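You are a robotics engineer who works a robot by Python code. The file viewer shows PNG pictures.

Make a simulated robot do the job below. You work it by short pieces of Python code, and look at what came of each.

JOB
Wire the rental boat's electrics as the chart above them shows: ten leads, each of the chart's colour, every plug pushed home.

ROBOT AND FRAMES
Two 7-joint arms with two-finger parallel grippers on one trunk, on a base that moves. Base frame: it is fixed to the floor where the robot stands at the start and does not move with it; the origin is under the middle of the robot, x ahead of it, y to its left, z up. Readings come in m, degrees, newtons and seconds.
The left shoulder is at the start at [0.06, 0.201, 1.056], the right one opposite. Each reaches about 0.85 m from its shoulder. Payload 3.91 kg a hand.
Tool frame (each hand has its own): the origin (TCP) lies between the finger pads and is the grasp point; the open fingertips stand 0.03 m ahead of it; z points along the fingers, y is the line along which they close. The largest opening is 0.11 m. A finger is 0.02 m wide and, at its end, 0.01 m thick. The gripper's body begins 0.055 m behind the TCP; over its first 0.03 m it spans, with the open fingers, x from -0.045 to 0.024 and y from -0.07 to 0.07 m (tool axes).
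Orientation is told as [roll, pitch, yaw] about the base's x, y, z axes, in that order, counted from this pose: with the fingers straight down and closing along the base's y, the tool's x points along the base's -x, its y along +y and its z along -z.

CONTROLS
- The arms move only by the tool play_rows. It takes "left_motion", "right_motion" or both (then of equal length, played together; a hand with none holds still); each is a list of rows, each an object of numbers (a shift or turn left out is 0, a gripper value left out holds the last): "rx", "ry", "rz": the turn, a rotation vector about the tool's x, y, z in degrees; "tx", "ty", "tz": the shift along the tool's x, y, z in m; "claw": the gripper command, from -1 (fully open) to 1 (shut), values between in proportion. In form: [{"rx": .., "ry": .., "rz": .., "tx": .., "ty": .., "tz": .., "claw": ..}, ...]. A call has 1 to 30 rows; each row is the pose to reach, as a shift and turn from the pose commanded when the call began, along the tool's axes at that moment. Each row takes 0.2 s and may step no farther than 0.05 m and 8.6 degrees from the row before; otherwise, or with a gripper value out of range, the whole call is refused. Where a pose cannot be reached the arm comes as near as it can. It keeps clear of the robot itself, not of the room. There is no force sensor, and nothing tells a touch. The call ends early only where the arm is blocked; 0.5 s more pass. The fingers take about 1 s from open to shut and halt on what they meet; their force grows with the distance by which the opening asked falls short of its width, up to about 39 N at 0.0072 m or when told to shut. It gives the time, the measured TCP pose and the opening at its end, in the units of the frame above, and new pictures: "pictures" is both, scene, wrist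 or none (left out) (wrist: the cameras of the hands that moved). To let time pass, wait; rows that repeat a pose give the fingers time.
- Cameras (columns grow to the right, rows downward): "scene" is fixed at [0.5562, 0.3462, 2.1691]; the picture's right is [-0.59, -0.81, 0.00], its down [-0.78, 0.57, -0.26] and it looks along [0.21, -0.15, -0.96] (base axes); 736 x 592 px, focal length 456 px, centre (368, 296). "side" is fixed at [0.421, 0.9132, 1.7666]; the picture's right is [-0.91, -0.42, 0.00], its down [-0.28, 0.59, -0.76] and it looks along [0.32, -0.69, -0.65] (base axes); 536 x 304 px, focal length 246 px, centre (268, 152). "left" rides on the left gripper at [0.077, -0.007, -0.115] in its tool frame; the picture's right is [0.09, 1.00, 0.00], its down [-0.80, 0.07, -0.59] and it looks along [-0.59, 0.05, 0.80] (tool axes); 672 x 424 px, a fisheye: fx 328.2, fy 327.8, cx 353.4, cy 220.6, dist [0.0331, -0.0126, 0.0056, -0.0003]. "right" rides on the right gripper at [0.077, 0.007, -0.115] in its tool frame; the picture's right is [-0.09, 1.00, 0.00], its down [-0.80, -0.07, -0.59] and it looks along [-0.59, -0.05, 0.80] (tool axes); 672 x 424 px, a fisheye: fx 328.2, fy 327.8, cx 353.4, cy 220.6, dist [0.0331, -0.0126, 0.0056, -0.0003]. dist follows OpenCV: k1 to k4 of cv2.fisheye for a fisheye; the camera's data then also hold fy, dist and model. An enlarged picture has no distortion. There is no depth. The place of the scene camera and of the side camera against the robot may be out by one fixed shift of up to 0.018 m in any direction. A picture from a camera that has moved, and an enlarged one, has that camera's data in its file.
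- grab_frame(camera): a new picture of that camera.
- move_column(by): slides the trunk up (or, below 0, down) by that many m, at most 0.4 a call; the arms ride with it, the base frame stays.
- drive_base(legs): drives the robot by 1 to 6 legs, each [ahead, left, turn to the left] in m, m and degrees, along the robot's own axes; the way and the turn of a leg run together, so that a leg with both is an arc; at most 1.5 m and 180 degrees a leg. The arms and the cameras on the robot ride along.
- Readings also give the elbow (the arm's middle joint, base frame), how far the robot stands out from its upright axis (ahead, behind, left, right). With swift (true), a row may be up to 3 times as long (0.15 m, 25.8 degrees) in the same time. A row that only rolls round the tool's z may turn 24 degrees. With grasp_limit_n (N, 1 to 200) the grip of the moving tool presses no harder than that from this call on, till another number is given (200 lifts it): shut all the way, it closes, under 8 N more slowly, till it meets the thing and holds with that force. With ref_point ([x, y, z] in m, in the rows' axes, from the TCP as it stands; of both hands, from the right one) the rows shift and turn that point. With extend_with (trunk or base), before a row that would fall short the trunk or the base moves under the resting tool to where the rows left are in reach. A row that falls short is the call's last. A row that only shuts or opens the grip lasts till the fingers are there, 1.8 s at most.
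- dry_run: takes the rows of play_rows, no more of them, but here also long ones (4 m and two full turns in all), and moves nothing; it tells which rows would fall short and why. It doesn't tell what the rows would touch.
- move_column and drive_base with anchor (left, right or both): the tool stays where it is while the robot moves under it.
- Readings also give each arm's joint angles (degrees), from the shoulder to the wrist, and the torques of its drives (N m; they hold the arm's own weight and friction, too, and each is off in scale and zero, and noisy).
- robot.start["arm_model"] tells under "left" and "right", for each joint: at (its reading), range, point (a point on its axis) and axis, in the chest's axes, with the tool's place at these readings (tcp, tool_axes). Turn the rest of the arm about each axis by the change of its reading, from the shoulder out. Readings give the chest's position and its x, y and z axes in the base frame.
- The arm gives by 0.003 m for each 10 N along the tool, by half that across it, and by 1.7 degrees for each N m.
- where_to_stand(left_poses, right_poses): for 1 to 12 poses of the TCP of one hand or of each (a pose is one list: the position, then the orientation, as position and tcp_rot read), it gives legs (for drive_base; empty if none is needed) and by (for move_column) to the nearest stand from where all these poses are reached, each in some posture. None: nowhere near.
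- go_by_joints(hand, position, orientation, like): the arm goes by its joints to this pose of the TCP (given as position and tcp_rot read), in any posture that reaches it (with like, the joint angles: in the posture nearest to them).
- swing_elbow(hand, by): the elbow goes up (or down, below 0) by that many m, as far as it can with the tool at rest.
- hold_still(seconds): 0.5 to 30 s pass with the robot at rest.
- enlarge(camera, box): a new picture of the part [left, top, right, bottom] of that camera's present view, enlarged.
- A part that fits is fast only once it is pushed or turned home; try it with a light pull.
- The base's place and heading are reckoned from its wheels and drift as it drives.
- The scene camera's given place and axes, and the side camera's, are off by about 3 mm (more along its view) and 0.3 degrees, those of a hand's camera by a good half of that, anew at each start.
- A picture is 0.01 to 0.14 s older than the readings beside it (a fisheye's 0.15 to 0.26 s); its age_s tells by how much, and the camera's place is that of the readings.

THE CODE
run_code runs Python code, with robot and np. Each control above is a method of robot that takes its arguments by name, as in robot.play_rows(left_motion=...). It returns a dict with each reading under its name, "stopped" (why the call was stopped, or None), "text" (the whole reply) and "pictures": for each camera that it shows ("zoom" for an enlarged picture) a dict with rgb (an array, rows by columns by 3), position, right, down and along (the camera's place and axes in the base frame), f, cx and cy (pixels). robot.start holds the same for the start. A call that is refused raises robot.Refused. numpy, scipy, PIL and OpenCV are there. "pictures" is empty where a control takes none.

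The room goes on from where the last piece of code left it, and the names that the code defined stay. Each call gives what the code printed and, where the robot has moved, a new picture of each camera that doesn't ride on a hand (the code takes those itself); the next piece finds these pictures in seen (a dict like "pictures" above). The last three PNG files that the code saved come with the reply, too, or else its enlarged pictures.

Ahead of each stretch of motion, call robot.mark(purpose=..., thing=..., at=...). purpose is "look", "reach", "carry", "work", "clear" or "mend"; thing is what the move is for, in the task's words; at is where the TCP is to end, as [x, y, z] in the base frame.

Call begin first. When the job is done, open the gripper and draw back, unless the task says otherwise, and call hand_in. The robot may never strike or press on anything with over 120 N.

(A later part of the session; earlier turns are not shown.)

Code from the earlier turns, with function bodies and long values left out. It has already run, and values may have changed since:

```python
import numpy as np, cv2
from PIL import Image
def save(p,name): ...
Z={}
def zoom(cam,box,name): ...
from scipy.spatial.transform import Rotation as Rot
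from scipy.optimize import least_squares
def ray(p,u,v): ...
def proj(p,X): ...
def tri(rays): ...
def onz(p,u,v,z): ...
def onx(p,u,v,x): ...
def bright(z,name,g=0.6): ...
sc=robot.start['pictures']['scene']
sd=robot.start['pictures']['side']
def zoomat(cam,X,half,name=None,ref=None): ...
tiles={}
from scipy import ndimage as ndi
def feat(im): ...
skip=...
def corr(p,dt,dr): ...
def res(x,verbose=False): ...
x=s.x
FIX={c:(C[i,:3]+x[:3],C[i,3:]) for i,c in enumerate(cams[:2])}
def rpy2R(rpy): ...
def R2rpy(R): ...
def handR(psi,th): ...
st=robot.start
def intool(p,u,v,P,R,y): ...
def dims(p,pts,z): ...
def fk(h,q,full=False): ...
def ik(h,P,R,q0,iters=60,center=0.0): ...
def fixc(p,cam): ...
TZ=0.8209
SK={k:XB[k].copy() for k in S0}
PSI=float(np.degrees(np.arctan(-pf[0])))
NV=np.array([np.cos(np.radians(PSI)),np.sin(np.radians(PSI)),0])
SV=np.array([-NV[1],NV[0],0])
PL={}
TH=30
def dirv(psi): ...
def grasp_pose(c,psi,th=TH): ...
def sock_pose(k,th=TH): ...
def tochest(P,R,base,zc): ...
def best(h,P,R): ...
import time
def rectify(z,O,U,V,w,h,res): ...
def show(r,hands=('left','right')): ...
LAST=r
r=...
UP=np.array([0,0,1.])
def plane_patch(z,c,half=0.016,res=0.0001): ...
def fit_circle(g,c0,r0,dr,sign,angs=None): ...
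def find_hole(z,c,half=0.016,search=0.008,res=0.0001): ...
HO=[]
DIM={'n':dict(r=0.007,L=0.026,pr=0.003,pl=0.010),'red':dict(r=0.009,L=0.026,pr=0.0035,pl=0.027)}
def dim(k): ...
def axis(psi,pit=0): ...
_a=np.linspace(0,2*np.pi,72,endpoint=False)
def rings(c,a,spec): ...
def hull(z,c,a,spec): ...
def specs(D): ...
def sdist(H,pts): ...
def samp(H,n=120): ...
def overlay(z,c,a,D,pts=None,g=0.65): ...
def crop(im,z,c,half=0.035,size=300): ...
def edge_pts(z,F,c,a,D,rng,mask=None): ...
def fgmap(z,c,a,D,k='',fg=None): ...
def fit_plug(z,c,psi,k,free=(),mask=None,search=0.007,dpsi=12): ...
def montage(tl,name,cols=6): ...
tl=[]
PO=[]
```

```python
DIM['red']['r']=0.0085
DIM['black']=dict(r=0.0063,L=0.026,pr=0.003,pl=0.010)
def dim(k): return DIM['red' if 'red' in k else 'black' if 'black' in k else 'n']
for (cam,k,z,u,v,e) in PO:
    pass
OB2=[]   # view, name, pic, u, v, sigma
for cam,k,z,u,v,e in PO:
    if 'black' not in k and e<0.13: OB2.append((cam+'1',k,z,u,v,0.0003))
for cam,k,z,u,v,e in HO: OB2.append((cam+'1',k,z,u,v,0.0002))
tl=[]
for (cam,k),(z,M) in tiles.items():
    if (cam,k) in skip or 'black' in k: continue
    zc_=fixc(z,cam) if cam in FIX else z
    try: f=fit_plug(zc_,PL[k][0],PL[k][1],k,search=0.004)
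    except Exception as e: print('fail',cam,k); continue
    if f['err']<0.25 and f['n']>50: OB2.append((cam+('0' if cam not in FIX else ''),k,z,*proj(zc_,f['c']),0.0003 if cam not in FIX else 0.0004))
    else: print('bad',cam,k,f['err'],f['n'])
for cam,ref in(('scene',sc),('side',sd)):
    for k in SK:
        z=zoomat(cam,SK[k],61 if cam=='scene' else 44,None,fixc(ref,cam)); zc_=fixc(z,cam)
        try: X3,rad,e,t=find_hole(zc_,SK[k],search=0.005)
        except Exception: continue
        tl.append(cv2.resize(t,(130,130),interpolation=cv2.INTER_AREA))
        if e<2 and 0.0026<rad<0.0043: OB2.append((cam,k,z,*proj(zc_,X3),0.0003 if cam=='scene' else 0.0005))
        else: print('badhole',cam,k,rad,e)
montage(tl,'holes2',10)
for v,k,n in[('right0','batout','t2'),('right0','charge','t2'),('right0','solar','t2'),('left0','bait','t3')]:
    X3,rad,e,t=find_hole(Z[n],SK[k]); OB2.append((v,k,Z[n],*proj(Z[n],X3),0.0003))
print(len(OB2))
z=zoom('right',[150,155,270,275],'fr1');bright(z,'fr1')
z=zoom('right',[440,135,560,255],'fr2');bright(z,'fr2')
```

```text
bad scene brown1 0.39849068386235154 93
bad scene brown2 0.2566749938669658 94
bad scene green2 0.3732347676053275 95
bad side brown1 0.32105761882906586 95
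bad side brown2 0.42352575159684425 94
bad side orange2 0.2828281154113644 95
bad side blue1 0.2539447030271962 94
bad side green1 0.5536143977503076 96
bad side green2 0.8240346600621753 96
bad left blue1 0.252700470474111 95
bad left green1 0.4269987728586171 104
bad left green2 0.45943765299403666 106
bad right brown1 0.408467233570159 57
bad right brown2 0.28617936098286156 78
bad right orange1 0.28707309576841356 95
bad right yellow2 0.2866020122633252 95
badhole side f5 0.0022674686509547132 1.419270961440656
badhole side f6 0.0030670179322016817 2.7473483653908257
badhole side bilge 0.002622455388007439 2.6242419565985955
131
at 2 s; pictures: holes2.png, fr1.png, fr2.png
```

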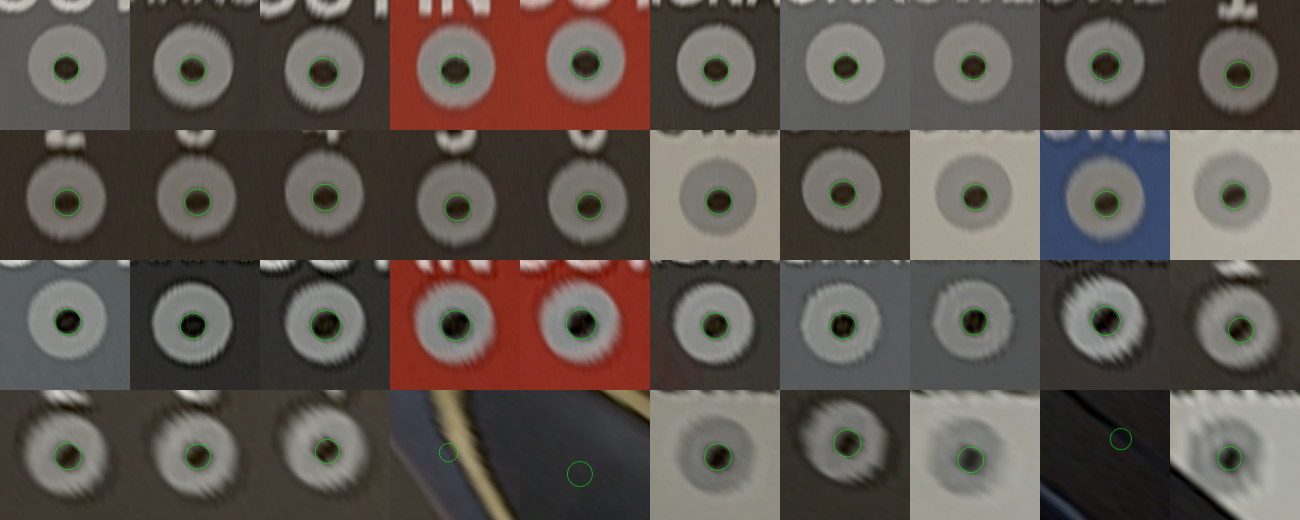

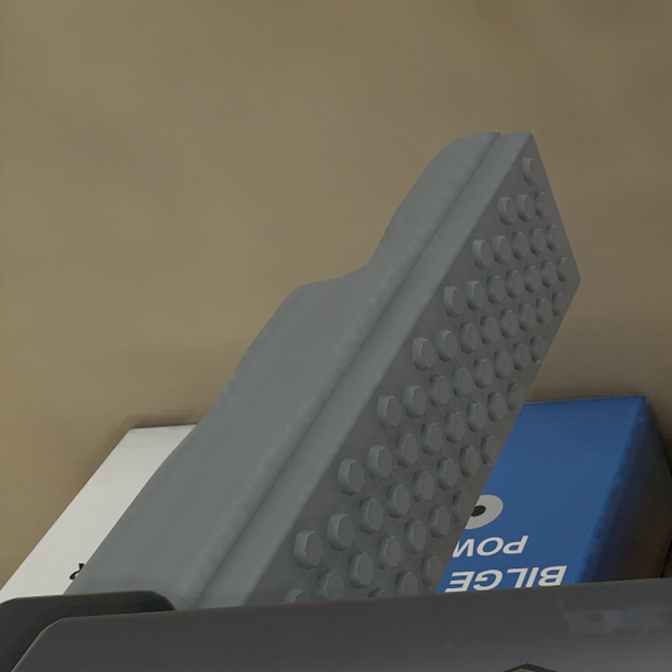

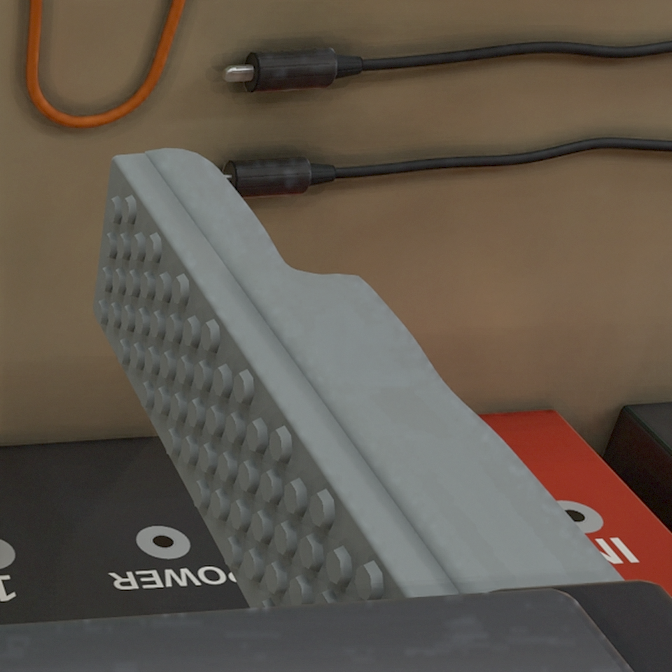

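```python
def pose_of(r,h): return np.array(r[h+'_position'],float),rpy2R(r[h+'_tcp_rot'])
VP={'left0':pose_of(st,'left'),'right0':pose_of(st,'right'),'left1':pose_of(LAST,'left'),'right1':pose_of(LAST,'right')}
NOM={}
for h in('left','right'):
    a=[]
    for v in(h+'0',h+'1'):
        P,R=VP[v]; p=Z[v]; a.append((R.T@(p['position']-P),R.T@np.stack([p['right'],p['down'],p['along']],1))); print(v,a[-1][0],a[-1][1].T.ravel())
    NOM[h]=(np.mean([x[0] for x in a],0),Rot.from_matrix([x[1] for x in a]).mean().as_matrix())
```

```text
left0 [ 0.0744 -0.0076 -0.1141] [ 0.0905  0.9958  0.0026 -0.8009  0.0744 -0.5942 -0.5919  0.0516  0.8043]
left1 [ 0.0761 -0.006  -0.114 ] [ 0.0925  0.9957  0.0005 -0.8005  0.0747 -0.5945 -0.592   0.0545  0.8041]
right0 [ 0.075   0.0063 -0.115 ] [-0.0876  0.9962  0.0008 -0.8015 -0.07   -0.594  -0.5916 -0.0527  0.8045]
right1 [ 0.0756  0.0071 -0.115 ] [-0.087   0.9962 -0.0008 -0.8011 -0.0705 -0.5944 -0.5921 -0.0511  0.8043]
at 2 s; pictures: none, as the robot has not moved
```

```python
NOMT={h:np.array([0.077,-0.007 if h=='left' else 0.007,-0.115]) for h in NOM}
def campic(z,pos,Rc):
    q=dict(z); q['position']=pos; q['right'],q['down'],q['along']=Rc.T; return q
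def camR(p): return np.stack([p['right'],p['down'],p['along']],1)
FO=[('left','fa',529,126,1,-1),('left','fa',551,290,-1,-1),('left','fb',135,110,1,1),('left','fb',85,260,-1,1),
    ('right','fr1',531,133,1,-1),('right','fr1',581,278,-1,-1),('right','fr2',112,156,1,1),('right','fr2',94,315,-1,1)]
views=['left0','right0','left1','right1']; sk=list(SK); pk=[k for k in PL if 'black' not in k]
LOW={k:SK[k][2]<1 for k in sk}
def unpackB(x):
    o={}; i=0
    def take(n):
        nonlocal i; i+=n; return x[i-n:i]
    o['sh']=take(3); o['fix']=take(12).reshape(2,6); o['mount']=take(12).reshape(2,6); o['vn']=take(24).reshape(4,6); o['odo']=take(3)
    o['tz'],o['zl'],o['zu'],o['psi'],o['d'],o['fw'],o['fb'],o['fz']=take(8); o['s']=take(len(sk)); o['p']=take(2*len(pk)).reshape(-1,2)
    n=dirv(o['psi']); sv=np.array([-n[1],n[0],0])
    o['X']={k:n*o['d']+sv*o['s'][j]+UP*(o['zl'] if LOW[k] else o['zu']) for j,k in enumerate(sk)}
    o['X'].update({k:np.array([*o['p'][j],o['tz']+dim(k)['r']]) for j,k in enumerate(pk)})
    return o
def viewpic(o,v,z):
    pos=np.array(z['position']); Rc=camR(z)
    if v in('scene','side'):
        c=o['fix'][0 if v=='scene' else 1]; pos=pos+o['sh']+c[:3]; Rc=Rot.from_rotvec(c[3:]).as_matrix()@Rc
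    else:
        m=o['mount'][0 if v[0]=='l' else 1]; n=o['vn'][views.index(v)]
        pos=pos+Rc@m[:3]+n[:3]; Rc=Rot.from_rotvec(n[3:]).as_matrix()@Rc@Rot.from_rotvec(m[3:]).as_matrix()
    if v[-1]!='1':
        Ro=Rot.from_euler('z',o['odo'][2]).as_matrix(); c0=np.array([0.28,0.05,0]); pos=Ro@(pos-c0)+c0+[o['odo'][0],o['odo'][1],0]; Rc=Ro@Rc
    return campic(z,pos,Rc)
def toolcam(o,h):
    m=o['mount'][0 if h=='left' else 1]; t,R=NOM[h]; return t+R@m[:3],R@Rot.from_rotvec(m[3:]).as_matrix()
def resB(x,verbose=False):
    o=unpackB(x); out=[]; cache={}
    for v,k,z,u,vv,sg in OB2:
        if v not in cache: cache[v]=viewpic(o,v,z)
        q=campic(z,cache[v]['position'],camR(cache[v])); X=o['X'][k]
        e=(proj(q,X)-[u,vv])*np.dot(X-q['position'],q['along'])/q['f']; out+=list(e/sg)
        if verbose and np.abs(e).max()>0.0008: print(v,k,e)
    for h,n,u,vv,sx,sy in FO:
        q=campic(Z[n],*toolcam(o,h)); X=np.array([sx*o['fw'],sy*(0.055+o['fb']),o['fz']]); e=(proj(q,X)-[u,vv])*0.16/q['f']; out+=list(e/0.0003)
        if verbose: print(h,n,e)
    out+=list(o['sh']/0.012)+list((o['fix']/([0.003]*3+[np.radians(0.2)]*3)).ravel())+list((o['mount']/([0.0012]*3+[np.radians(0.12)]*3)).ravel())
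    out+=list((o['vn']/([0.0006]*3+[np.radians(0.08)]*3)).ravel())+list(o['odo']/[0.005,0.005,0.01])+[(o['fw']-0.0098)/0.0005,(o['fb']-0.0006)/0.0005,(o['fz']-0.029)/0.002]
    return np.array(out)
x0=np.concatenate([x[:3],np.zeros(12+12+24+3),[TZ,0.89,1.07,PSI,SK['f3']@NV,0.0098,0.0005,0.028],[SK[k]@SV for k in sk],np.array([PL[k][0][:2] for k in pk]).ravel()])
t=time.time(); sB=least_squares(resB,x0,loss='soft_l1',x_scale='jac',max_nfev=30); print(time.time()-t,sB.cost); resB(sB.x,True); oB=unpackB(sB.x)
for k in oB:
    if k not in('X','p'): print(k,oB[k])
cov=np.linalg.inv(sB.jac.T@sB.jac); i0=54; print('sd',np.sqrt(np.diag(cov))[i0:i0+8]); print('sd zl-tz',np.sqrt(cov[i0,i0]+cov[i0+1,i0+1]-2*cov[i0,i0+1]))
for h in NOM: print(h,toolcam(oB,h)[0])
```

```text
47.7173388004303 40.06758610806369
left fa [0.0001 0.    ]
left fa [-0.0001 -0.0001]
left fb [ 0. -0.]
left fb [-0.0001  0.0002]
right fr1 [-0.     -0.0004]
right fr1 [-0.0001  0.0001]
right fr2 [0.0002 0.    ]
right fr2 [-0.     -0.0003]
sh [ 0.0138 -0.0054 -0.0142]
fix [[ 0.0018 -0.0015 -0.0061 -0.0019 -0.0019 -0.0009]
 [-0.002   0.0018  0.0031  0.0002  0.0002 -0.0003]]
mount [[-0.0005  0.0009  0.0003 -0.0002  0.0005  0.0001]
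 [ 0.0005 -0.0014 -0.0022  0.0007 -0.0003  0.0012]]
vn [[-0.     -0.0001 -0.0004  0.0004  0.0019  0.0023]
 [ 0.0004 -0.0006  0.0003  0.0001 -0.     -0.0012]
 [-0.0005  0.0004  0.0002  0.0012 -0.0004  0.002 ]
 [ 0.0004  0.0009  0.0002 -0.0001 -0.0004  0.0002]]
odo [ 0.0002 -0.0007  0.0003]
tz 0.8204232049989747
zl 0.8899227446339815
zu 1.06985737245263
psi 6.100114874456428
d 1.010467591438829
fw 0.00952061162334098
fb -0.00026604041863299583
fz 0.026027397352606875
s [ 0.4605  0.5055  0.4155  0.3155  0.2556  0.2955  0.1685  0.0926  0.1657  0.1008  0.0518  0.0028 -0.0461 -0.0951 -0.144  -0.0343 -0.169  -0.3039
 -0.2638 -0.3886]
sd [0.0018 0.0017 0.0015 0.0979 0.0016 0.0002 0.0007 0.0022]
sd zl-tz 0.0003343550524898028
left [ 0.0743 -0.0072 -0.1143]
right [ 0.0777  0.0075 -0.116 ]
at 2 s; pictures: none, as the robot has not moved
```

```python
TZ=float(oB['tz']); PSI=float(oB['psi']); NV=dirv(PSI); SV=np.array([-NV[1],NV[0],0]); DPL=float(oB['d'])
SK={k:oB['X'][k].copy() for k in sk}
for k in pk: PL[k]=(oB['X'][k].copy(),PL[k][1])
for k,p in dict(redL1=-84,redL2=-83.7,grey1=-101.5,grey2=-95.2,purple1=-28,purple2=-37.3,redR1=106.5,redR2=107,yellow1=38,yellow2=45,green1=-52,green2=-55).items(): PL[k]=(PL[k][0],p)
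TC={h:toolcam(oB,h) for h in NOM}
def fixc(p,cam): return viewpic(oB,cam,p)
YAW={'left':6.3,'right':6.4}; OPEN={'left':0.11,'right':0.11}; EST={}
def est(h,pic=None):
    P,R=pose_of(LAST,h)
    if pic is not None:
        t,Rn=NOM[h]; R2=camR(pic)@Rn.T; u,_,vt=np.linalg.svd(R2); R2=u@vt; P2=np.array(pic['position'])-R2@t
        P=(P+P2)/2; R=Rot.from_matrix([R,R2]).mean().as_matrix()
    EST[h]=(P,R); return P,R
def hcam(z,h):
    P,R=EST[h]; return campic(z,P+R@TC[h][0],R@TC[h][1])
def state(h):
    P,R=EST[h]; e=R2rpy(R); psi=e[2]+360*np.round((YAW[h]-e[2])/360); return np.array([*P,psi,-e[1],e[0],OPEN[h]])
def W(P,psi,th=TH,w=None,roll=0): return np.array([*P,psi,th,roll,np.nan if w is None else w],float)
def curve(h,wps,vp=0.04,vr=7.5,blend=0.45,n=None,slow_end=True):
    pts=[state(h)]
    for w in wps:
        w=np.array(w,float)
        if np.isnan(w[6]): w[6]=pts[-1][6]
        pts.append(w)
    pts=np.array(pts); dense=[pts[0]]
    for i in range(1,len(pts)-1):
        a=pts[i]+(pts[i-1]-pts[i])*blend; b=pts[i]+(pts[i+1]-pts[i])*blend
        for t in np.linspace(0,1,15): dense.append((1-t)**2*a+2*t*(1-t)*pts[i]+t*t*b)
    dense.append(pts[-1]); dense=np.array(dense); d=np.diff(dense,axis=0)
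    ds=np.maximum(np.maximum(np.linalg.norm(d[:,:3],axis=1)/vp,np.linalg.norm(d[:,3:6],axis=1)/vr),1e-9); s=np.r_[0,np.cumsum(ds)]
    def prof(m):
        v=np.ones(m)
        if m>=3: v[0]=0.55; v[-1]=0.35 if slow_end else 0.7
        if m>=4 and slow_end: v[-2]=0.7
        return v
    m=1
    while prof(m).sum()<s[-1]: m+=1
    if n: m=max(m,n)
    t=np.cumsum(prof(m)); t=t/t[-1]*s[-1]
    return np.stack([np.interp(t,s,dense[:,j]) for j in range(7)],1)
def claw(w): return float(np.clip(1-2*w/0.11,-1,1))
def torows(h,C):
    P,R=EST[h]; rows=[]
    for c in C:
        Rr=rpy2R([c[5],-c[4],c[3]]); t=R.T@(c[:3]-P); rv=Rot.from_matrix(R.T@Rr).as_rotvec(degrees=True)
        rows.append(dict(tx=float(t[0]),ty=float(t[1]),tz=float(t[2]),rx=float(rv[0]),ry=float(rv[1]),rz=float(rv[2]),claw=claw(c[6])))
    return rows
def padto(C,n): return np.vstack([C]+[C[-1:]]*(n-len(C)))
def dry(**Cs):
    n=max(len(C) for C in Cs.values()); r=robot.dry_run(**{h+'_motion':torows(h,padto(C,n)) for h,C in Cs.items()}); print('dry',n,'rows:',r['text']); return r
def play(quiet=False,kw={},**Cs):
    global LAST
    n=max(len(C) for C in Cs.values())
    r=robot.play_rows(**{h+'_motion':torows(h,padto(C,n)) for h,C in Cs.items()},**kw); LAST=r
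    for h in('left','right'): est(h)
    for h,C in Cs.items():
        YAW[h]=C[-1][3]; OPEN[h]=C[-1][6]; s=state(h)
        if not quiet: print(h,n,'rows; at',s[:3],s[3:6].round(1),'off mm',((s[:3]-C[-1][:3])*1000).round(1),'grip',r[h+'_grip_width'],'q',r[h+'_joint angles'])
    if r['stopped']: print('STOPPED',r['stopped']); print(r['text'])
    return r
def grasp_pose(c,psi,th=TH,ahead=0.014):
    P=c-ahead*dirv(psi); P[2]=TZ+0.0015+0.01*np.sin(np.radians(th))+0.028*np.cos(np.radians(th)); return P
for h in('left','right'): est(h)
HOV=0.05
k='redL1'; c,psi=PL[k]; G=grasp_pose(c,psi)
C=curve('left',[W(G+[0,0,HOV],psi,TH,0.032)])
r=dry(left=C); print({k:v for k,v in r.items() if k!='text'})
```

```text
dry 15 rows: every row is in reach
{'stopped': None, 'every row is in reach': '', 'pictures': {}}
at 2 s; pictures: scene, side
```

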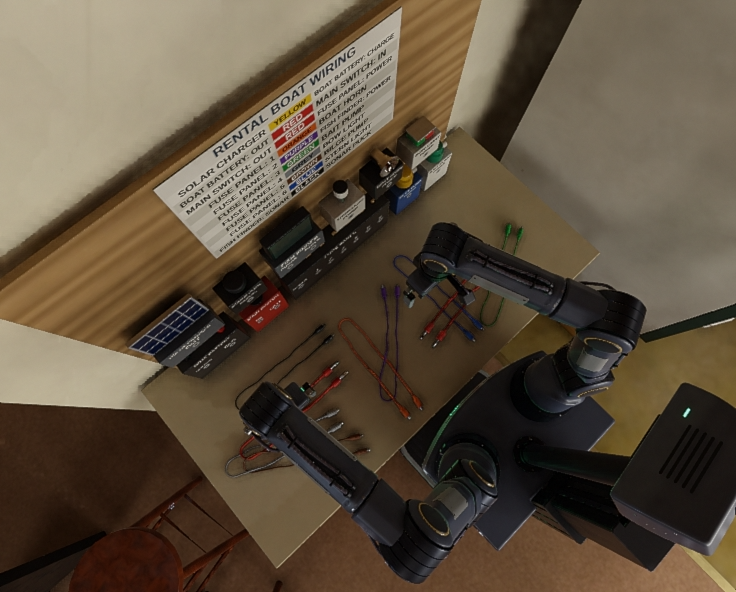

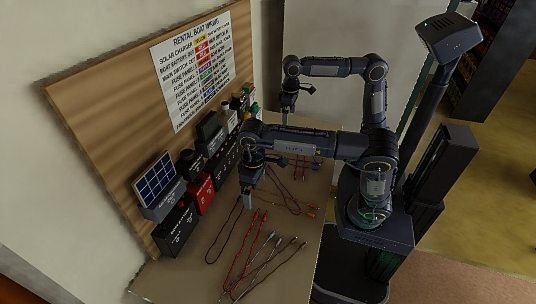

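```python
def frame(h):
    p=robot.grab_frame(camera=h)['pictures'][h]; est(h,p); return hcam(p,h)
def hzoom(h,X,ref,half=56):
    return hcam(zoomat(h,X,half,None,ref),h)
def look_plug(h,k,c=None,psi=None,**kw):
    if c is None: c,psi=PL[k]
    p=frame(h); z=hzoom(h,c,p,62); f=fit_plug(z,c,psi,k,**kw)
    print(k,'at',f['c'],'psi',round(f['psi'],1),'moved mm',((f['c']-c)*1000).round(1),'err',round(f['err'],2),f['n'],'pit',round(f['pit'],1),{a:round(b*1000,2) for a,b in f['D'].items()})
    full=((np.asarray(p['rgb'])/255.)**0.7*255).astype(np.uint8); pad=np.zeros((672,672,3),np.uint8); pad[:424]=full
    Image.fromarray(np.hstack([pad,f['im']])).save('look.png'); f['z']=z; return f
robot.mark(purpose='reach',thing='red lead, first plug',at=[float(v) for v in G])
play(left=C)
f=look_plug('left',k)
f2=fit_plug(f['z'],f['c'],f['psi'],k,free=('r','L')); print(f2['D'],f2['c'])
```

```text
left 15 rows; at [0.7485 0.3662 0.9004] [-83.9  30.    0.1] off mm [-1.7  1.  -0.8] grip 0.0325 q [30.0, 40.4, 17.3, 87.7, -2.0, 56.1, -105.6]
redL1 at [0.7501 0.3481 0.8289] psi -83.7 moved mm [-1.6 -3.2  0. ] err 0.22 96 pit 0.0 {'r': 8.5, 'L': 26.0, 'pr': 3.5, 'pl': 27.0}
{'r': np.float64(0.008773501078078779), 'L': np.float64(0.026307045273267084), 'pr': 0.0035, 'pl': 0.027} [0.75   0.3476 0.8289]
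at 7 s; pictures: scene, side, look.png
```

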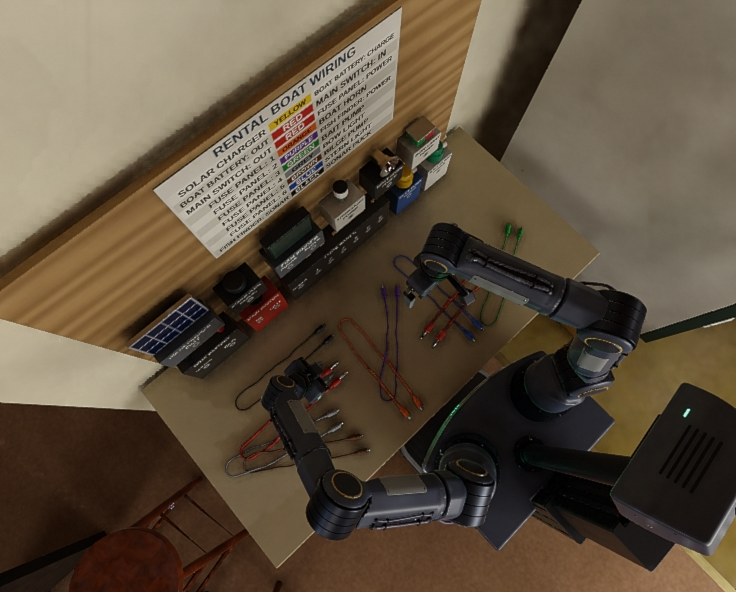

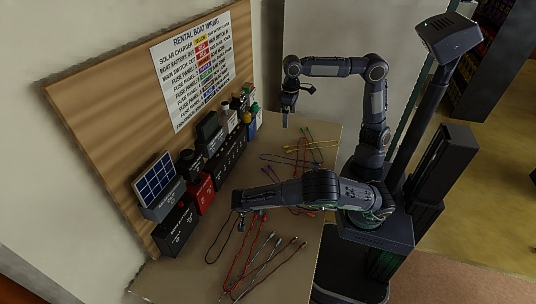

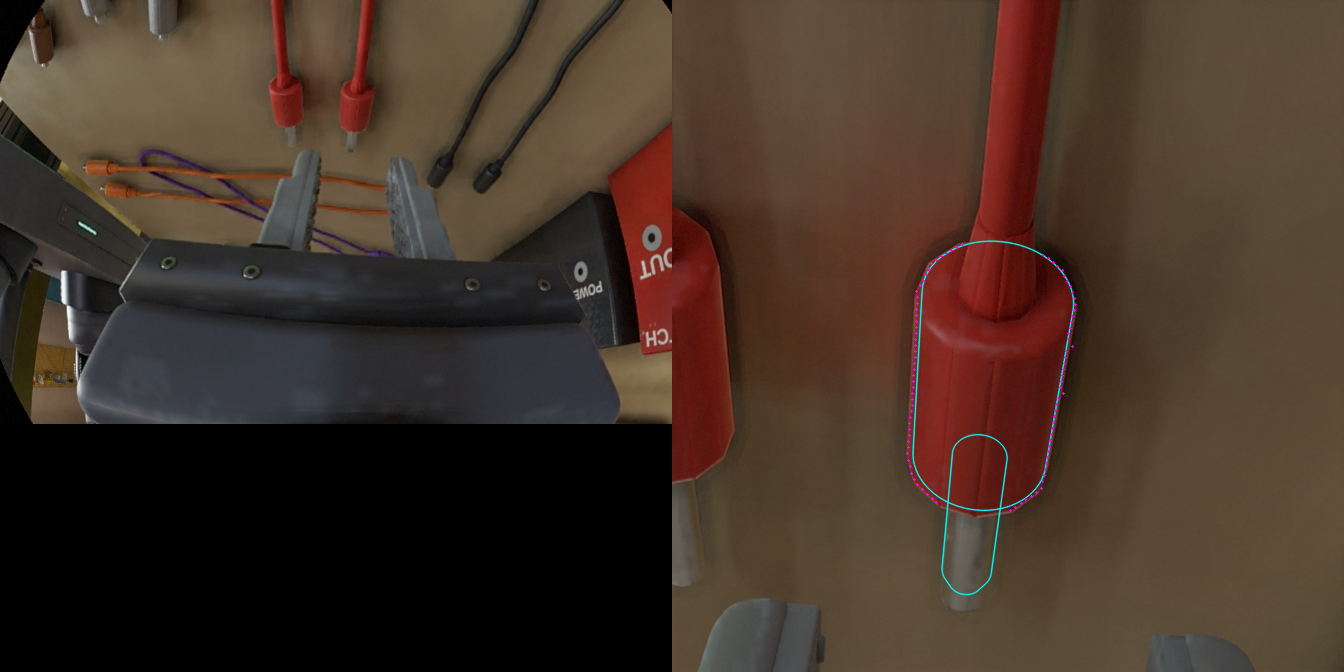

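```python
p=frame('left'); L=[]; tl=[]
for kk in['fpp','swout']:
    z=hzoom('left',SK[kk],p,50); X3,rad,e,t=find_hole(z,SK[kk]); print(kk,(X3-SK[kk])@SV*1000,(X3-SK[kk])[2]*1000,rad,e); L.append((z,SK[kk],proj(z,X3),0.0003)); tl.append(cv2.resize(t,(300,300)))
for kk in['redL1','redL2','orange1','orange2']:
    z=hzoom('left',PL[kk][0],p,56); g=fit_plug(z,*PL[kk],kk,free=('r','L')); print(kk,(g['c']-PL[kk][0])*1000,g['psi'],g['err'],g['D']); L.append((z,PL[kk][0],proj(z,g['c']),0.0004)); tl.append(crop(g['im'],z,g['c']))
montage(tl,'chk',3)
def pnp(L,st=0.003,sr=0.3):
    def f(x):
        out=[]
        for z,X,uv,sg in L:
            q=corr(z,x[:3],x[3:]); out+=list((proj(q,X)-uv)*np.linalg.norm(X-q['position'])/q['f']/sg)
        return np.r_[out,x[:3]/st,x[3:]/np.radians(sr)]
    s=least_squares(f,np.zeros(6)); print('cam dt mm',s.x[:3]*1000,'dr deg',np.degrees(s.x[3:]),'res',s.fun[:-6].round(1)); return s.x
pnp(L)
print(LAST['text'])
```

```text
fpp -4.032367046016653 1.1299704787809395 0.003728667730085752 0.24608972030847198
swout -2.928848956257871 1.0320771723434374 0.0037493578431663714 0.22554103924140634
redL1 [-1.8209 -3.5475  0.    ] -84.13932249386836 0.05739206254436808 {'r': np.float64(0.008779105581996918), 'L': np.float64(0.026222632130743845), 'pr': 0.0035, 'pl': 0.027}
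redL2 [-2.1193 -3.445   0.    ] -84.02806477713995 0.061191979218006246 {'r': np.float64(0.008886318556662318), 'L': np.float64(0.0257995238171702), 'pr': 0.0035, 'pl': 0.027}
orange1 [-4.8203 -4.6116  0.    ] -175.17409111178415 0.07248605854330924 {'r': np.float64(0.006722792878651084), 'L': np.float64(0.026284559401672), 'pr': 0.003, 'pl': 0.01}
orange2 [-4.8148 -5.256   0.    ] 176.62451373535364 0.04829775553843725 {'r': np.float64(0.0066413218077531954), 'L': np.float64(0.026543119379910197), 'pr': 0.003, 'pl': 0.01}
cam dt mm [ 1.8615  1.4449 -1.5683] dr deg [0.0535 0.0075 0.0628] res [ 0.4 -0.2 -0.3  0.2  0.4 -0.3 -0.3 -0.2  0.2  0.1 -0.2  0.1]
time: 7.0
left_position: [0.7485, 0.3662, 0.9004]
left_tcp_rot: [0.1, -30.0, -83.9]
left_grip_width: 0.0325
left_joint angles: [30.0, 40.4, 17.3, 87.7, -2.0, 56.1, -105.6]
left_joint torques: [-5.64, -16.01, 3.72, -4.36, 0.44, 0.05, 0.03]
left_elbow: [0.4841, 0.4642, 1.2605]
right_position: [0.7265, 0.057, 1.1954]
right_tcp_rot: [-0.1, 0.1, 6.4]
right_grip_width: 0.1098
right_joint angles: [-57.2, 31.1, -37.2, 68.9, -0.3, 93.5, 22.9]
right_joint torques: [-3.33, -8.33, 0.34, -7.26, -0.07, -0.05, 0.05]
right_elbow: [0.4516, -0.0958, 1.376]
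left joints allow a turn about the tool's z of: [110.0, -320.0]
trunk travel left (down, up): [-0.5, 0.09]
robot x, y, heading: [0.2789, 0.0485, 6.3]
stands out: [0.557, 0.287, 0.463, 0.296]
chest position: [0.2826, 0.0495, 1.0594]
chest axes: [[0.9937, 0.1121, -0.002], [-0.1121, 0.9937, -0.0009], [0.0018, 0.0011, 1.0]]
at 7 s; pictures: chk.png
```

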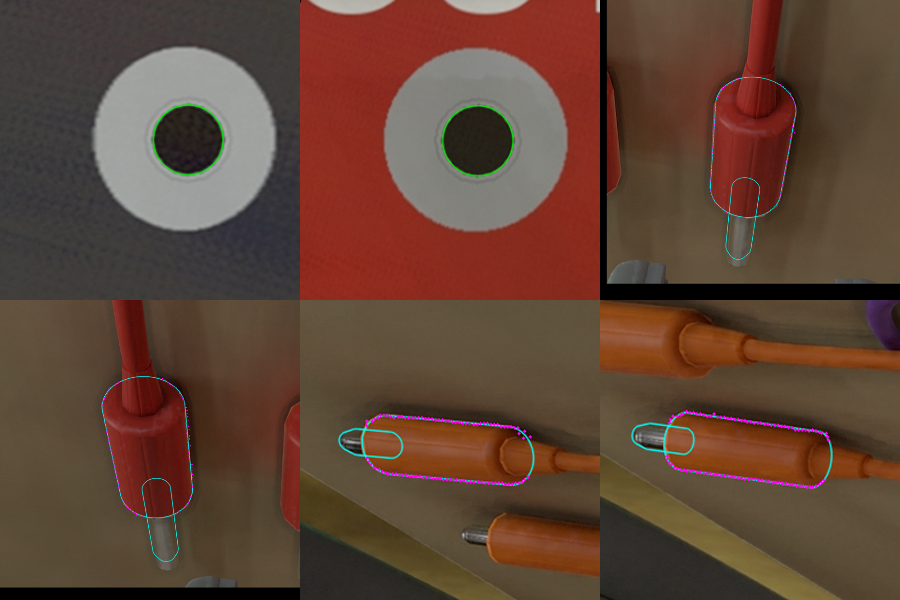

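```python
OFFS={'left':np.array([-0.0019,-0.0014,0.0016]),'right':np.array([0,0,0.0010])}   # map -> hand frame
DIM['red']['r']=0.0088; DIM['red']['pl']=0.0285
TZ0=TZ
def grasp_pose(c,psi,h='left',th=TH,ahead=0.014):
    P=c-ahead*dirv(psi); P[2]=TZ0+OFFS[h][2]+0.0015+0.01*np.sin(np.radians(th))+0.028*np.cos(np.radians(th)); return P
def plugz(h,k): return TZ0+OFFS[h][2]+dim(k)['r']
c=f['c'].copy(); c[2]=plugz('left',k); g=fit_plug(f['z'],c,f['psi'],k); print(g['c'],g['psi'],g['err'])
G=grasp_pose(g['c'],g['psi']); print(G)
def descend_close(h,G,psi,th=TH):
    C=curve(h,[W(G+[0,0,0.02],psi,th),W(G,psi,th)],vp=0.02)
    cl=C[-1].copy(); cl[6]=0.0
    return play(**{h:np.vstack([C,C[-1:],cl[None]])})
r=descend_close('left',G,g['psi'])
def inhand(h,k,c,psi,name='inh',free=()):
    p=frame(h); z=hzoom(h,c+0.005*dirv(psi),p,56); Z[name]=z
    im=overlay(z,c,axis(psi),dim(k)); Image.fromarray(np.hstack([((np.asarray(z['rgb'])/255.)**0.65*255).astype(np.uint8),im])).save(name+'.png'); return z
z=inhand('left',k,g['c'],g['psi']); GC=g
print(LAST['left_joint torques'])
```

```text
[0.7497 0.3495 0.8308] -84.48620867824846 0.1604345861850117
[0.7484 0.3634 0.8528]
left 6 rows; at [0.7489 0.3633 0.8541] [-84.2  30.1  -0.2] off mm [ 0.5 -0.1  1.3] grip 0.016 q [30.9, 46.0, 16.6, 87.5, -3.3, 51.5, -107.5]
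[-5.36, -16.42, 3.69, -3.88, 0.48, 0.19, 0.06]
at 9 s; pictures: scene, side, inh.png
```

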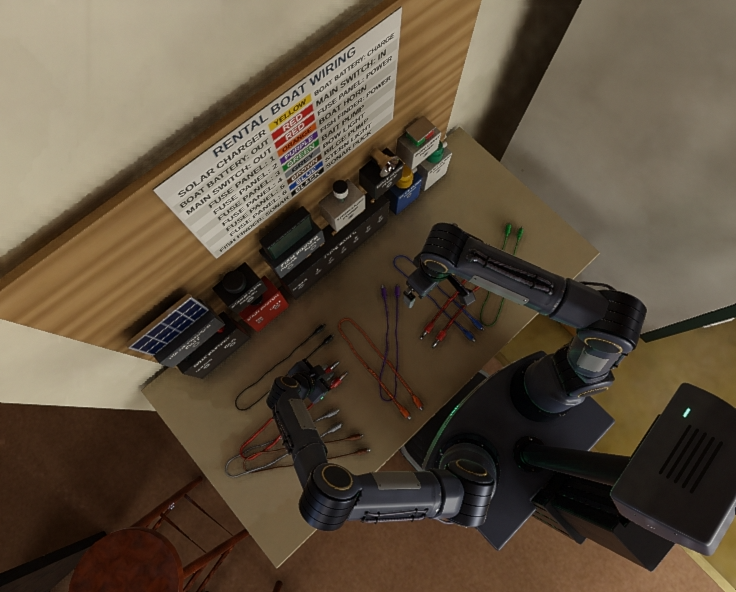

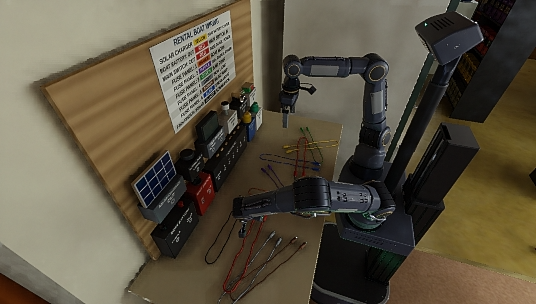

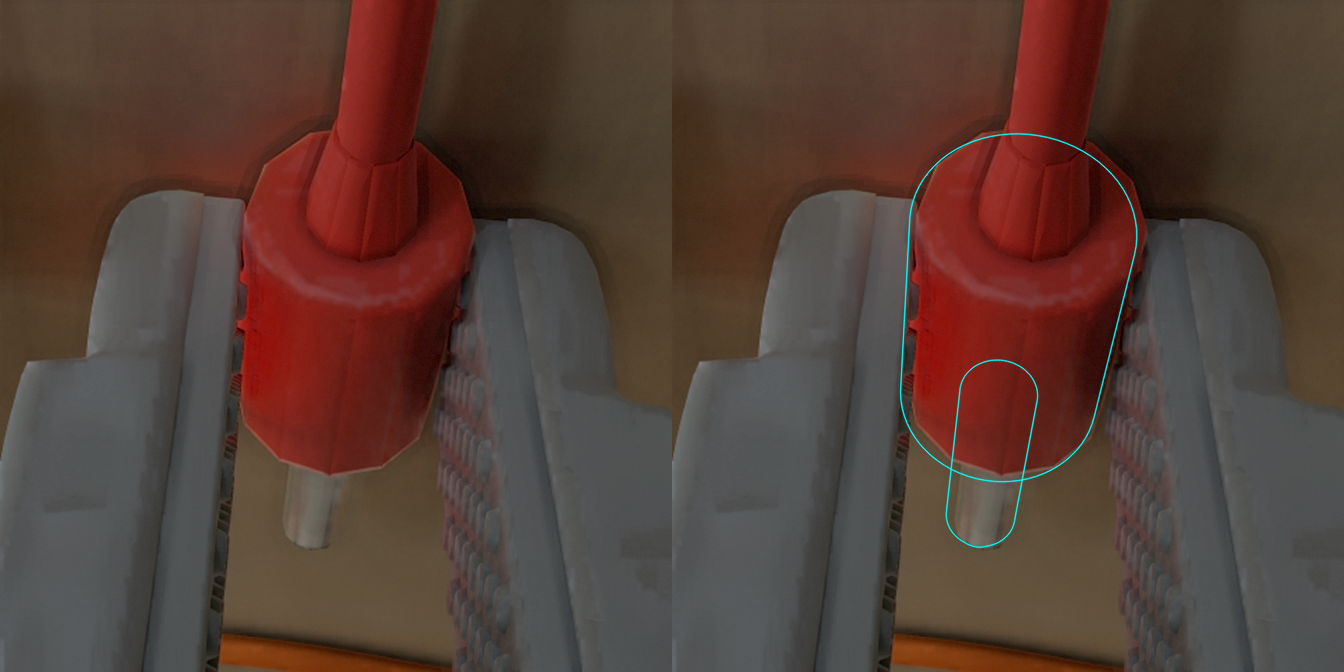

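```python
g=fit_plug(z,GC['c'],GC['psi'],k,search=0.002,dpsi=0); print(g['c'],g['psi'],g['err'],g['n'])
g2=fit_plug(z,g['c'],g['psi'],k,search=0.001,dpsi=0,free=('z',)); print(g2['c'],g2['psi'],g2['err'])
P,R=EST['left']; HELD={}
HELD['left']=dict(k=k,c=R.T@(g['c']-P),a=R.T@axis(g['psi']),z=z,P=P,R=R); print(HELD['left']['c'],HELD['left']['a'], 'rel fwd/up',(g['c']-P)@dirv(g['psi']),(g['c']-P)[2])
def pre_pose(h,s,gap,th=TH,off=None):
    H=HELD[h]; R=handR(PSI,th); D=dim(H['k']); tip=H['c']+H['a']*(D['L']/2+D['pl'])
    return SK[s]+(OFFS[h] if off is None else off)-gap*NV-R@tip
s='batout'; Q=pre_pose('left',s,0.018); print(Q)
C=curve('left',[W(P+[0,0,0.07],g['psi']),W(Q-0.06*NV+[0,-0.02,0.025],PSI-15),W(Q,PSI)],vp=0.03)
dry(left=C)
robot.mark(purpose='carry',thing='red lead, first plug to BOAT BATTERY: OUT',at=[float(v) for v in Q])
play(left=C)
p=frame('left'); z=hzoom('left',SK[s]-0.02*NV,p,56); Z['pre']=z; P,R=EST['left']; H=HELD['left']
im=overlay(z,P+R@H['c'],R@H['a'],dim(k)); Image.fromarray(np.hstack([((np.asarray(z['rgb'])/255.)**0.65*255).astype(np.uint8),im])).save('pre.png')
```

```text
[0.7504 0.3503 0.8308] -83.5207517971863 0.2534707393866714 94
[0.7507 0.3477 0.8289] -84.70132169396142 0.11365469526560405
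[0.0001 0.0003 0.0266] [-0.8649  0.0161  0.5016] rel fwd/up 0.013217176814405655 -0.02304334289348209
[0.8865 0.5105 0.9147]
dry 16 rows: every row is in reach
left 16 rows; at [0.8872 0.5092 0.9138] [ 5.7 29.9  0.1] off mm [ 0.7 -1.3 -0.9] grip 0.0159 q [10.4, 46.0, -14.7, 71.8, 6.3, 28.2, -28.1]
at 13 s; pictures: scene, side, pre.png
```

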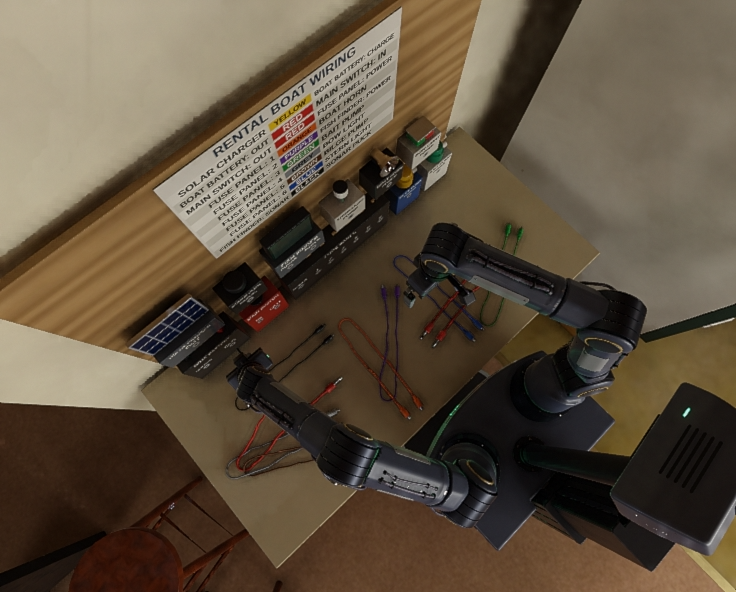

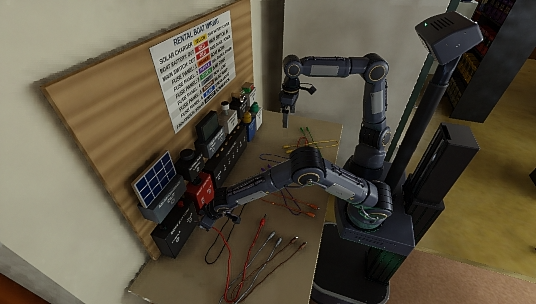

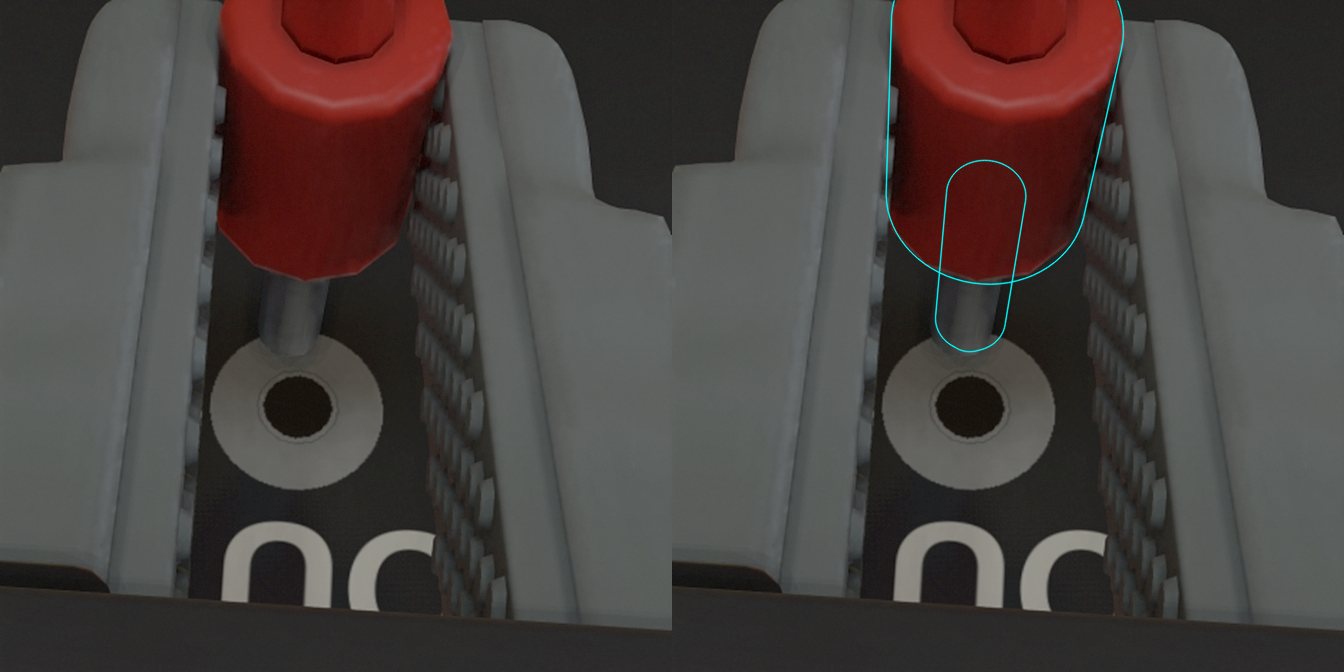

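```python
USED=set()
def locate(h,s,p=None,verbose=True):
    if p is None: p=frame(h)
    L=[];tl=[]
    for kk in SK:
        if kk in USED or abs((SK[kk]-SK[s])@SV)>0.27: continue
        X=SK[kk]+OFFS[h]; u,v=proj(p,X)
        if not(15<u<657 and 12<v<248): continue
        z=hzoom(h,X,p,50)
        try: X3,rad,e,t=find_hole(z,X,search=0.005)
        except Exception: continue
        r0=0.00372 if kk in('batout','swin','swout','fpp') else 0.00322
        ok=e<0.8 and abs(rad-r0)<0.00015
        if verbose: print('  ',kk,'ds,dz',round((X3-X)@SV*1000,1),round((X3-X)[2]*1000,1),'r',round(rad*1000,2),round(e,2),ok)
        if ok: L.append((z,X,proj(z,X3),0.0001 if kk==s else 0.00025,kk))
        if kk==s: tl=t
    def f(x):
        out=[]
        for z,X,uv,sg,kk in L:
            q=corr(z,x[:3],x[3:]); out+=list((proj(q,X)-uv)*np.linalg.norm(X-q['position'])/q['f']/sg)
        return np.r_[out,x[:3]/0.0015,x[3:]/np.radians(0.15)]
    so=least_squares(f,np.zeros(6)); x=so.x; Rm=Rot.from_rotvec(x[3:]).as_matrix(); cp=p['position']
    Xs=cp+Rm.T@(SK[s]+OFFS[h]-cp-x[:3])
    print('socket',s,'seen',s in [l[4] for l in L],'n',len(L),'offset vs map mm (n,s,z)',np.round(np.array([NV,SV,UP])@(Xs-SK[s])*1000,1),'rot',np.degrees(x[3:]).round(2),'res',np.abs(so.fun[:-6]).max().round(1) if L else None)
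    return Xs,tl
Xs,t=locate('left',s)
def rings(c,a,spec,roll=None):
    u=np.cross(a,UP);u/=np.linalg.norm(u);v=np.cross(u,a)
    an=_a if roll is None else np.radians(roll+30*np.arange(12))
    return np.vstack([c+a*s+r*(np.outer(np.cos(an),u)+np.outer(np.sin(an),v)) for s,r in spec])
def polyfit_plug(z,c,psi,k,free,D=None,pit=0,mask=None):
    D=dict(dim(k) if D is None else D); F=fgmap(z,c,axis(psi,pit),D,k); E,pm=edge_pts(z,F,c,axis(psi,pit),D,1.0,mask); bs=None
    for r0 in(0,7.5,15,22.5):
        def un(x):
            v=dict(z=0,pit=0,r=0,L=0); v.update(dict(zip(free,x[4:])))
            return c+np.array([x[0],x[1],v['z']])*1e-3,psi+x[2],pit+v['pit'],r0+x[3]*5,D['r']+v['r']*1e-3,D['L']+v['L']*1e-3
        def f(x):
            cc,ps,pp,ro,r,L=un(x); q=proj(z,rings(cc,axis(ps,pp),[(D['L']/2,r),(D['L']/2-L,r)],ro)); H=q[cv2.convexHull(q.astype(np.float32),returnPoints=False).ravel()]
            return sdist(H,E)[0]/pm
        so=least_squares(f,np.zeros(4+len(free)),loss='cauchy',f_scale=0.06,jac='3-point')
        if bs is None or so.cost<bs[0]: bs=(so.cost,un(so.x),np.median(np.abs(so.fun)))
    return bs
zh=corr(f['z'],np.array([1.8615,1.4449,-1.5683])*1e-3,np.radians([0.0535,0.0075,0.0628]))
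c=PL[k][0].copy(); c[2]=TZ0+0.009; print('hover',polyfit_plug(zh,c,-84,k,('r','L')))
zi=HELD['left']['z']; print('inhand',polyfit_plug(zi,g['c'],-84.2,k,('r','L')))
```

```text
charge ds,dz -1.6 -1.6 r 3.24 0.33 True
   batout ds,dz -1.2 -1.7 r 3.72 0.25 True
   swin ds,dz -1.2 -1.7 r 3.72 0.3 True
   swout ds,dz -1.4 -1.8 r 3.72 0.31 True
   fpp ds,dz -2.1 -1.8 r 3.7 0.24 True
socket batout seen True n 5 offset vs map mm (n,s,z) [-1.8 -2.4 -0.1] rot [ 0.06 -0.04  0.2 ] res 0.5
hover (np.float64(0.17637989957650643), (array([0.7517, 0.3513, 0.8294]), np.float64(-83.95637824594579), 0, np.float64(5.542949754104791), np.float64(0.008723484577448344), np.float64(0.02626584693273761)), np.float64(0.054656852865380086))
inhand (np.float64(0.2621597611532468), (array([0.7502, 0.3511, 0.8308]), np.float64(-85.0437545587295), 0, np.float64(0.09094287681335411), np.float64(0.008846853461853743), np.float64(0.02520973170398212)), np.float64(0.06510065975359237))
at 13 s; pictures: 229_zoom.png, 230_zoom.png, 231_zoom.png
```

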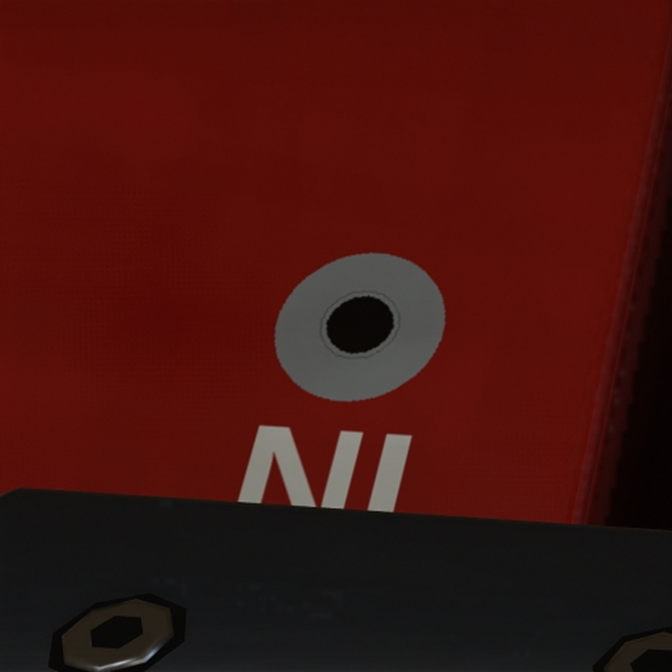

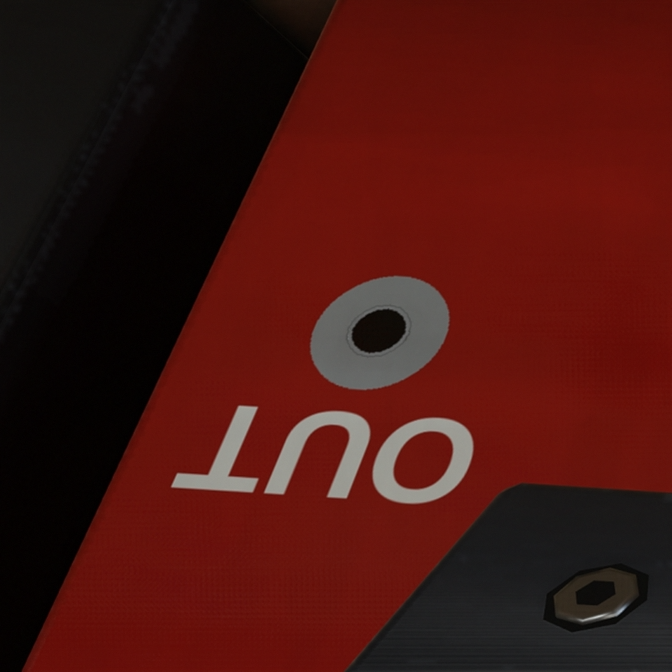

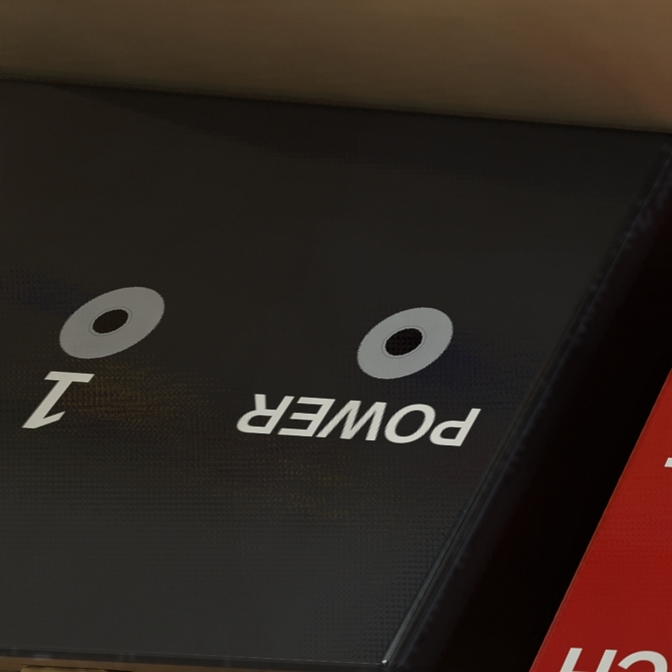

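```python
P,R=EST['left']; H=HELD['left']; D=dim(k); cc=P+R@H['c']; aa=R@H['a']; tip=cc+aa*(D['L']/2+D['pl'])
print('tip-socket n,s,z',np.array([NV,SV,UP])@(tip-Xs)*1000)
tl=[]
pr=frame('right'); zr=hzoom('right',tip,pr,45); zs=fixc(zoomat('side',tip,44,None,fixc(sd,'side')),'side'); zc=fixc(zoomat('scene',tip,61,None,fixc(sc,'scene')),'scene')
for zz in(zr,zs,zc):
    im=((np.asarray(zz['rgb'])/255.)**0.6*255).astype(np.uint8); tl.append(crop(im,zz,tip,0.05,440))
montage(tl,'side3',3)
```

```text
tip-socket n,s,z [-18.3418  -1.3326  -0.0328]
at 13 s; pictures: side3.png
```

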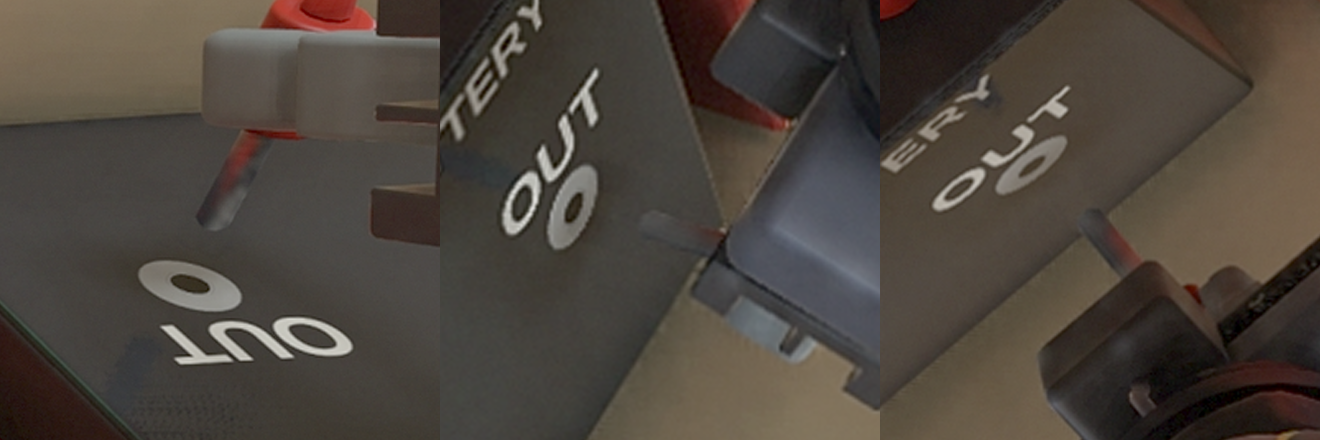

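```python
def uncrop(z,c,half,size,pt):
    u,v=proj(z,c); s=z['f']/np.dot(c-z['position'],z['along'])*half; kk=size/2/s; return np.array([(pt[0]-size/2)/kk+u,(pt[1]-size/2)/kk+v])
dat=[(zr,(190,286),[(213,213),(244,151)],(207,228)),(zs,(133,207),[(215,224),(275,241)],(200,220)),(zc,(150,166),[(212,225),(248,266)],(202,213))]
dat=[(z_,uncrop(z_,tip,0.05,440,h_),[uncrop(z_,tip,0.05,440,q) for q in a_],uncrop(z_,tip,0.05,440,t_)) for z_,h_,a_,t_ in dat]
dat.append((Z['pre'],np.array([298,407.]),[np.array([291,338.]),np.array([296,285.])],None))
def ff(x,v=False):
    T=Xs+x[0]*1e-3*NV+x[1]*1e-3*SV+x[2]*1e-3*UP; a=axis(5.7+x[3],x[4]); out=[]
    for i,(z_,h_,a_,t_) in enumerate(dat):
        sh=h_-proj(z_,Xs); m=np.linalg.norm(Xs-z_['position'])/z_['f']*1000; p0=proj(z_,T)+sh; p1=proj(z_,T-0.02*a)+sh; d=(p1-p0)/np.linalg.norm(p1-p0); n=np.array([-d[1],d[0]])
        out+=[(q-p0)@n*m/(0.3 if i<3 else 0.1) for q in a_]
        if t_ is not None: out.append((t_-p0)@d*m/0.7)
    return np.r_[out,x[3]/0.7,x[4]/1.5]
so=least_squares(ff,[-18,-1,0,0,0]); print(so.x,so.fun.round(1),np.sqrt(np.diag(np.linalg.inv(so.jac.T@so.jac))))
```

```text
[-15.9301  -1.8882  -1.2703   1.7371   0.3008] [-1.5 -1.4 -0.1 -2.8 -3.4 -0.1  0.   0.2  0.2  1.2  1.7  2.5  0.2] [0.3822 0.0739 0.2541 0.3945 0.9048]
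at 13 s; pictures: none, as the robot has not moved
```

```python
tl=[]
for z_ in(zr,zs,zc):
    X3,rad,e,t=find_hole(z_,Xs,search=0.007); zz=corr(z_,Xs-X3,np.zeros(3)); print((X3-Xs)*1000,rad,e)
    raw=np.asarray(zz['rgb']).astype(float); mid=Xs-0.018*NV; kk=600/2/(zz['f']/np.dot(mid-zz['position'],zz['along'])*0.03); u,v=proj(zz,mid)
    im=crop(np.clip((raw/255)**0.6*400-60,0,255).astype(np.uint8),zz,mid,0.03,600); im=np.ascontiguousarray(im)
    for sp in specs(D)[:2]: cv2.polylines(im,[np.round(((hull(zz,cc,aa,sp)-[u,v])*kk+300)*16).astype(np.int32)],True,(0,255,255),1,cv2.LINE_AA,4)
    tl.append(im)
montage(tl,'side3',3)
```

```text
[ 0.0477 -0.4459 -0.0031] 0.0036974676044121916 0.35600393541870545
[-0.4314  4.0365  3.6503] 0.0035781897194552856 0.586317113006487
[-0.2069  1.9359  5.9093] 0.003614495625977923 1.054525943406258
at 13 s; pictures: side3.png
```

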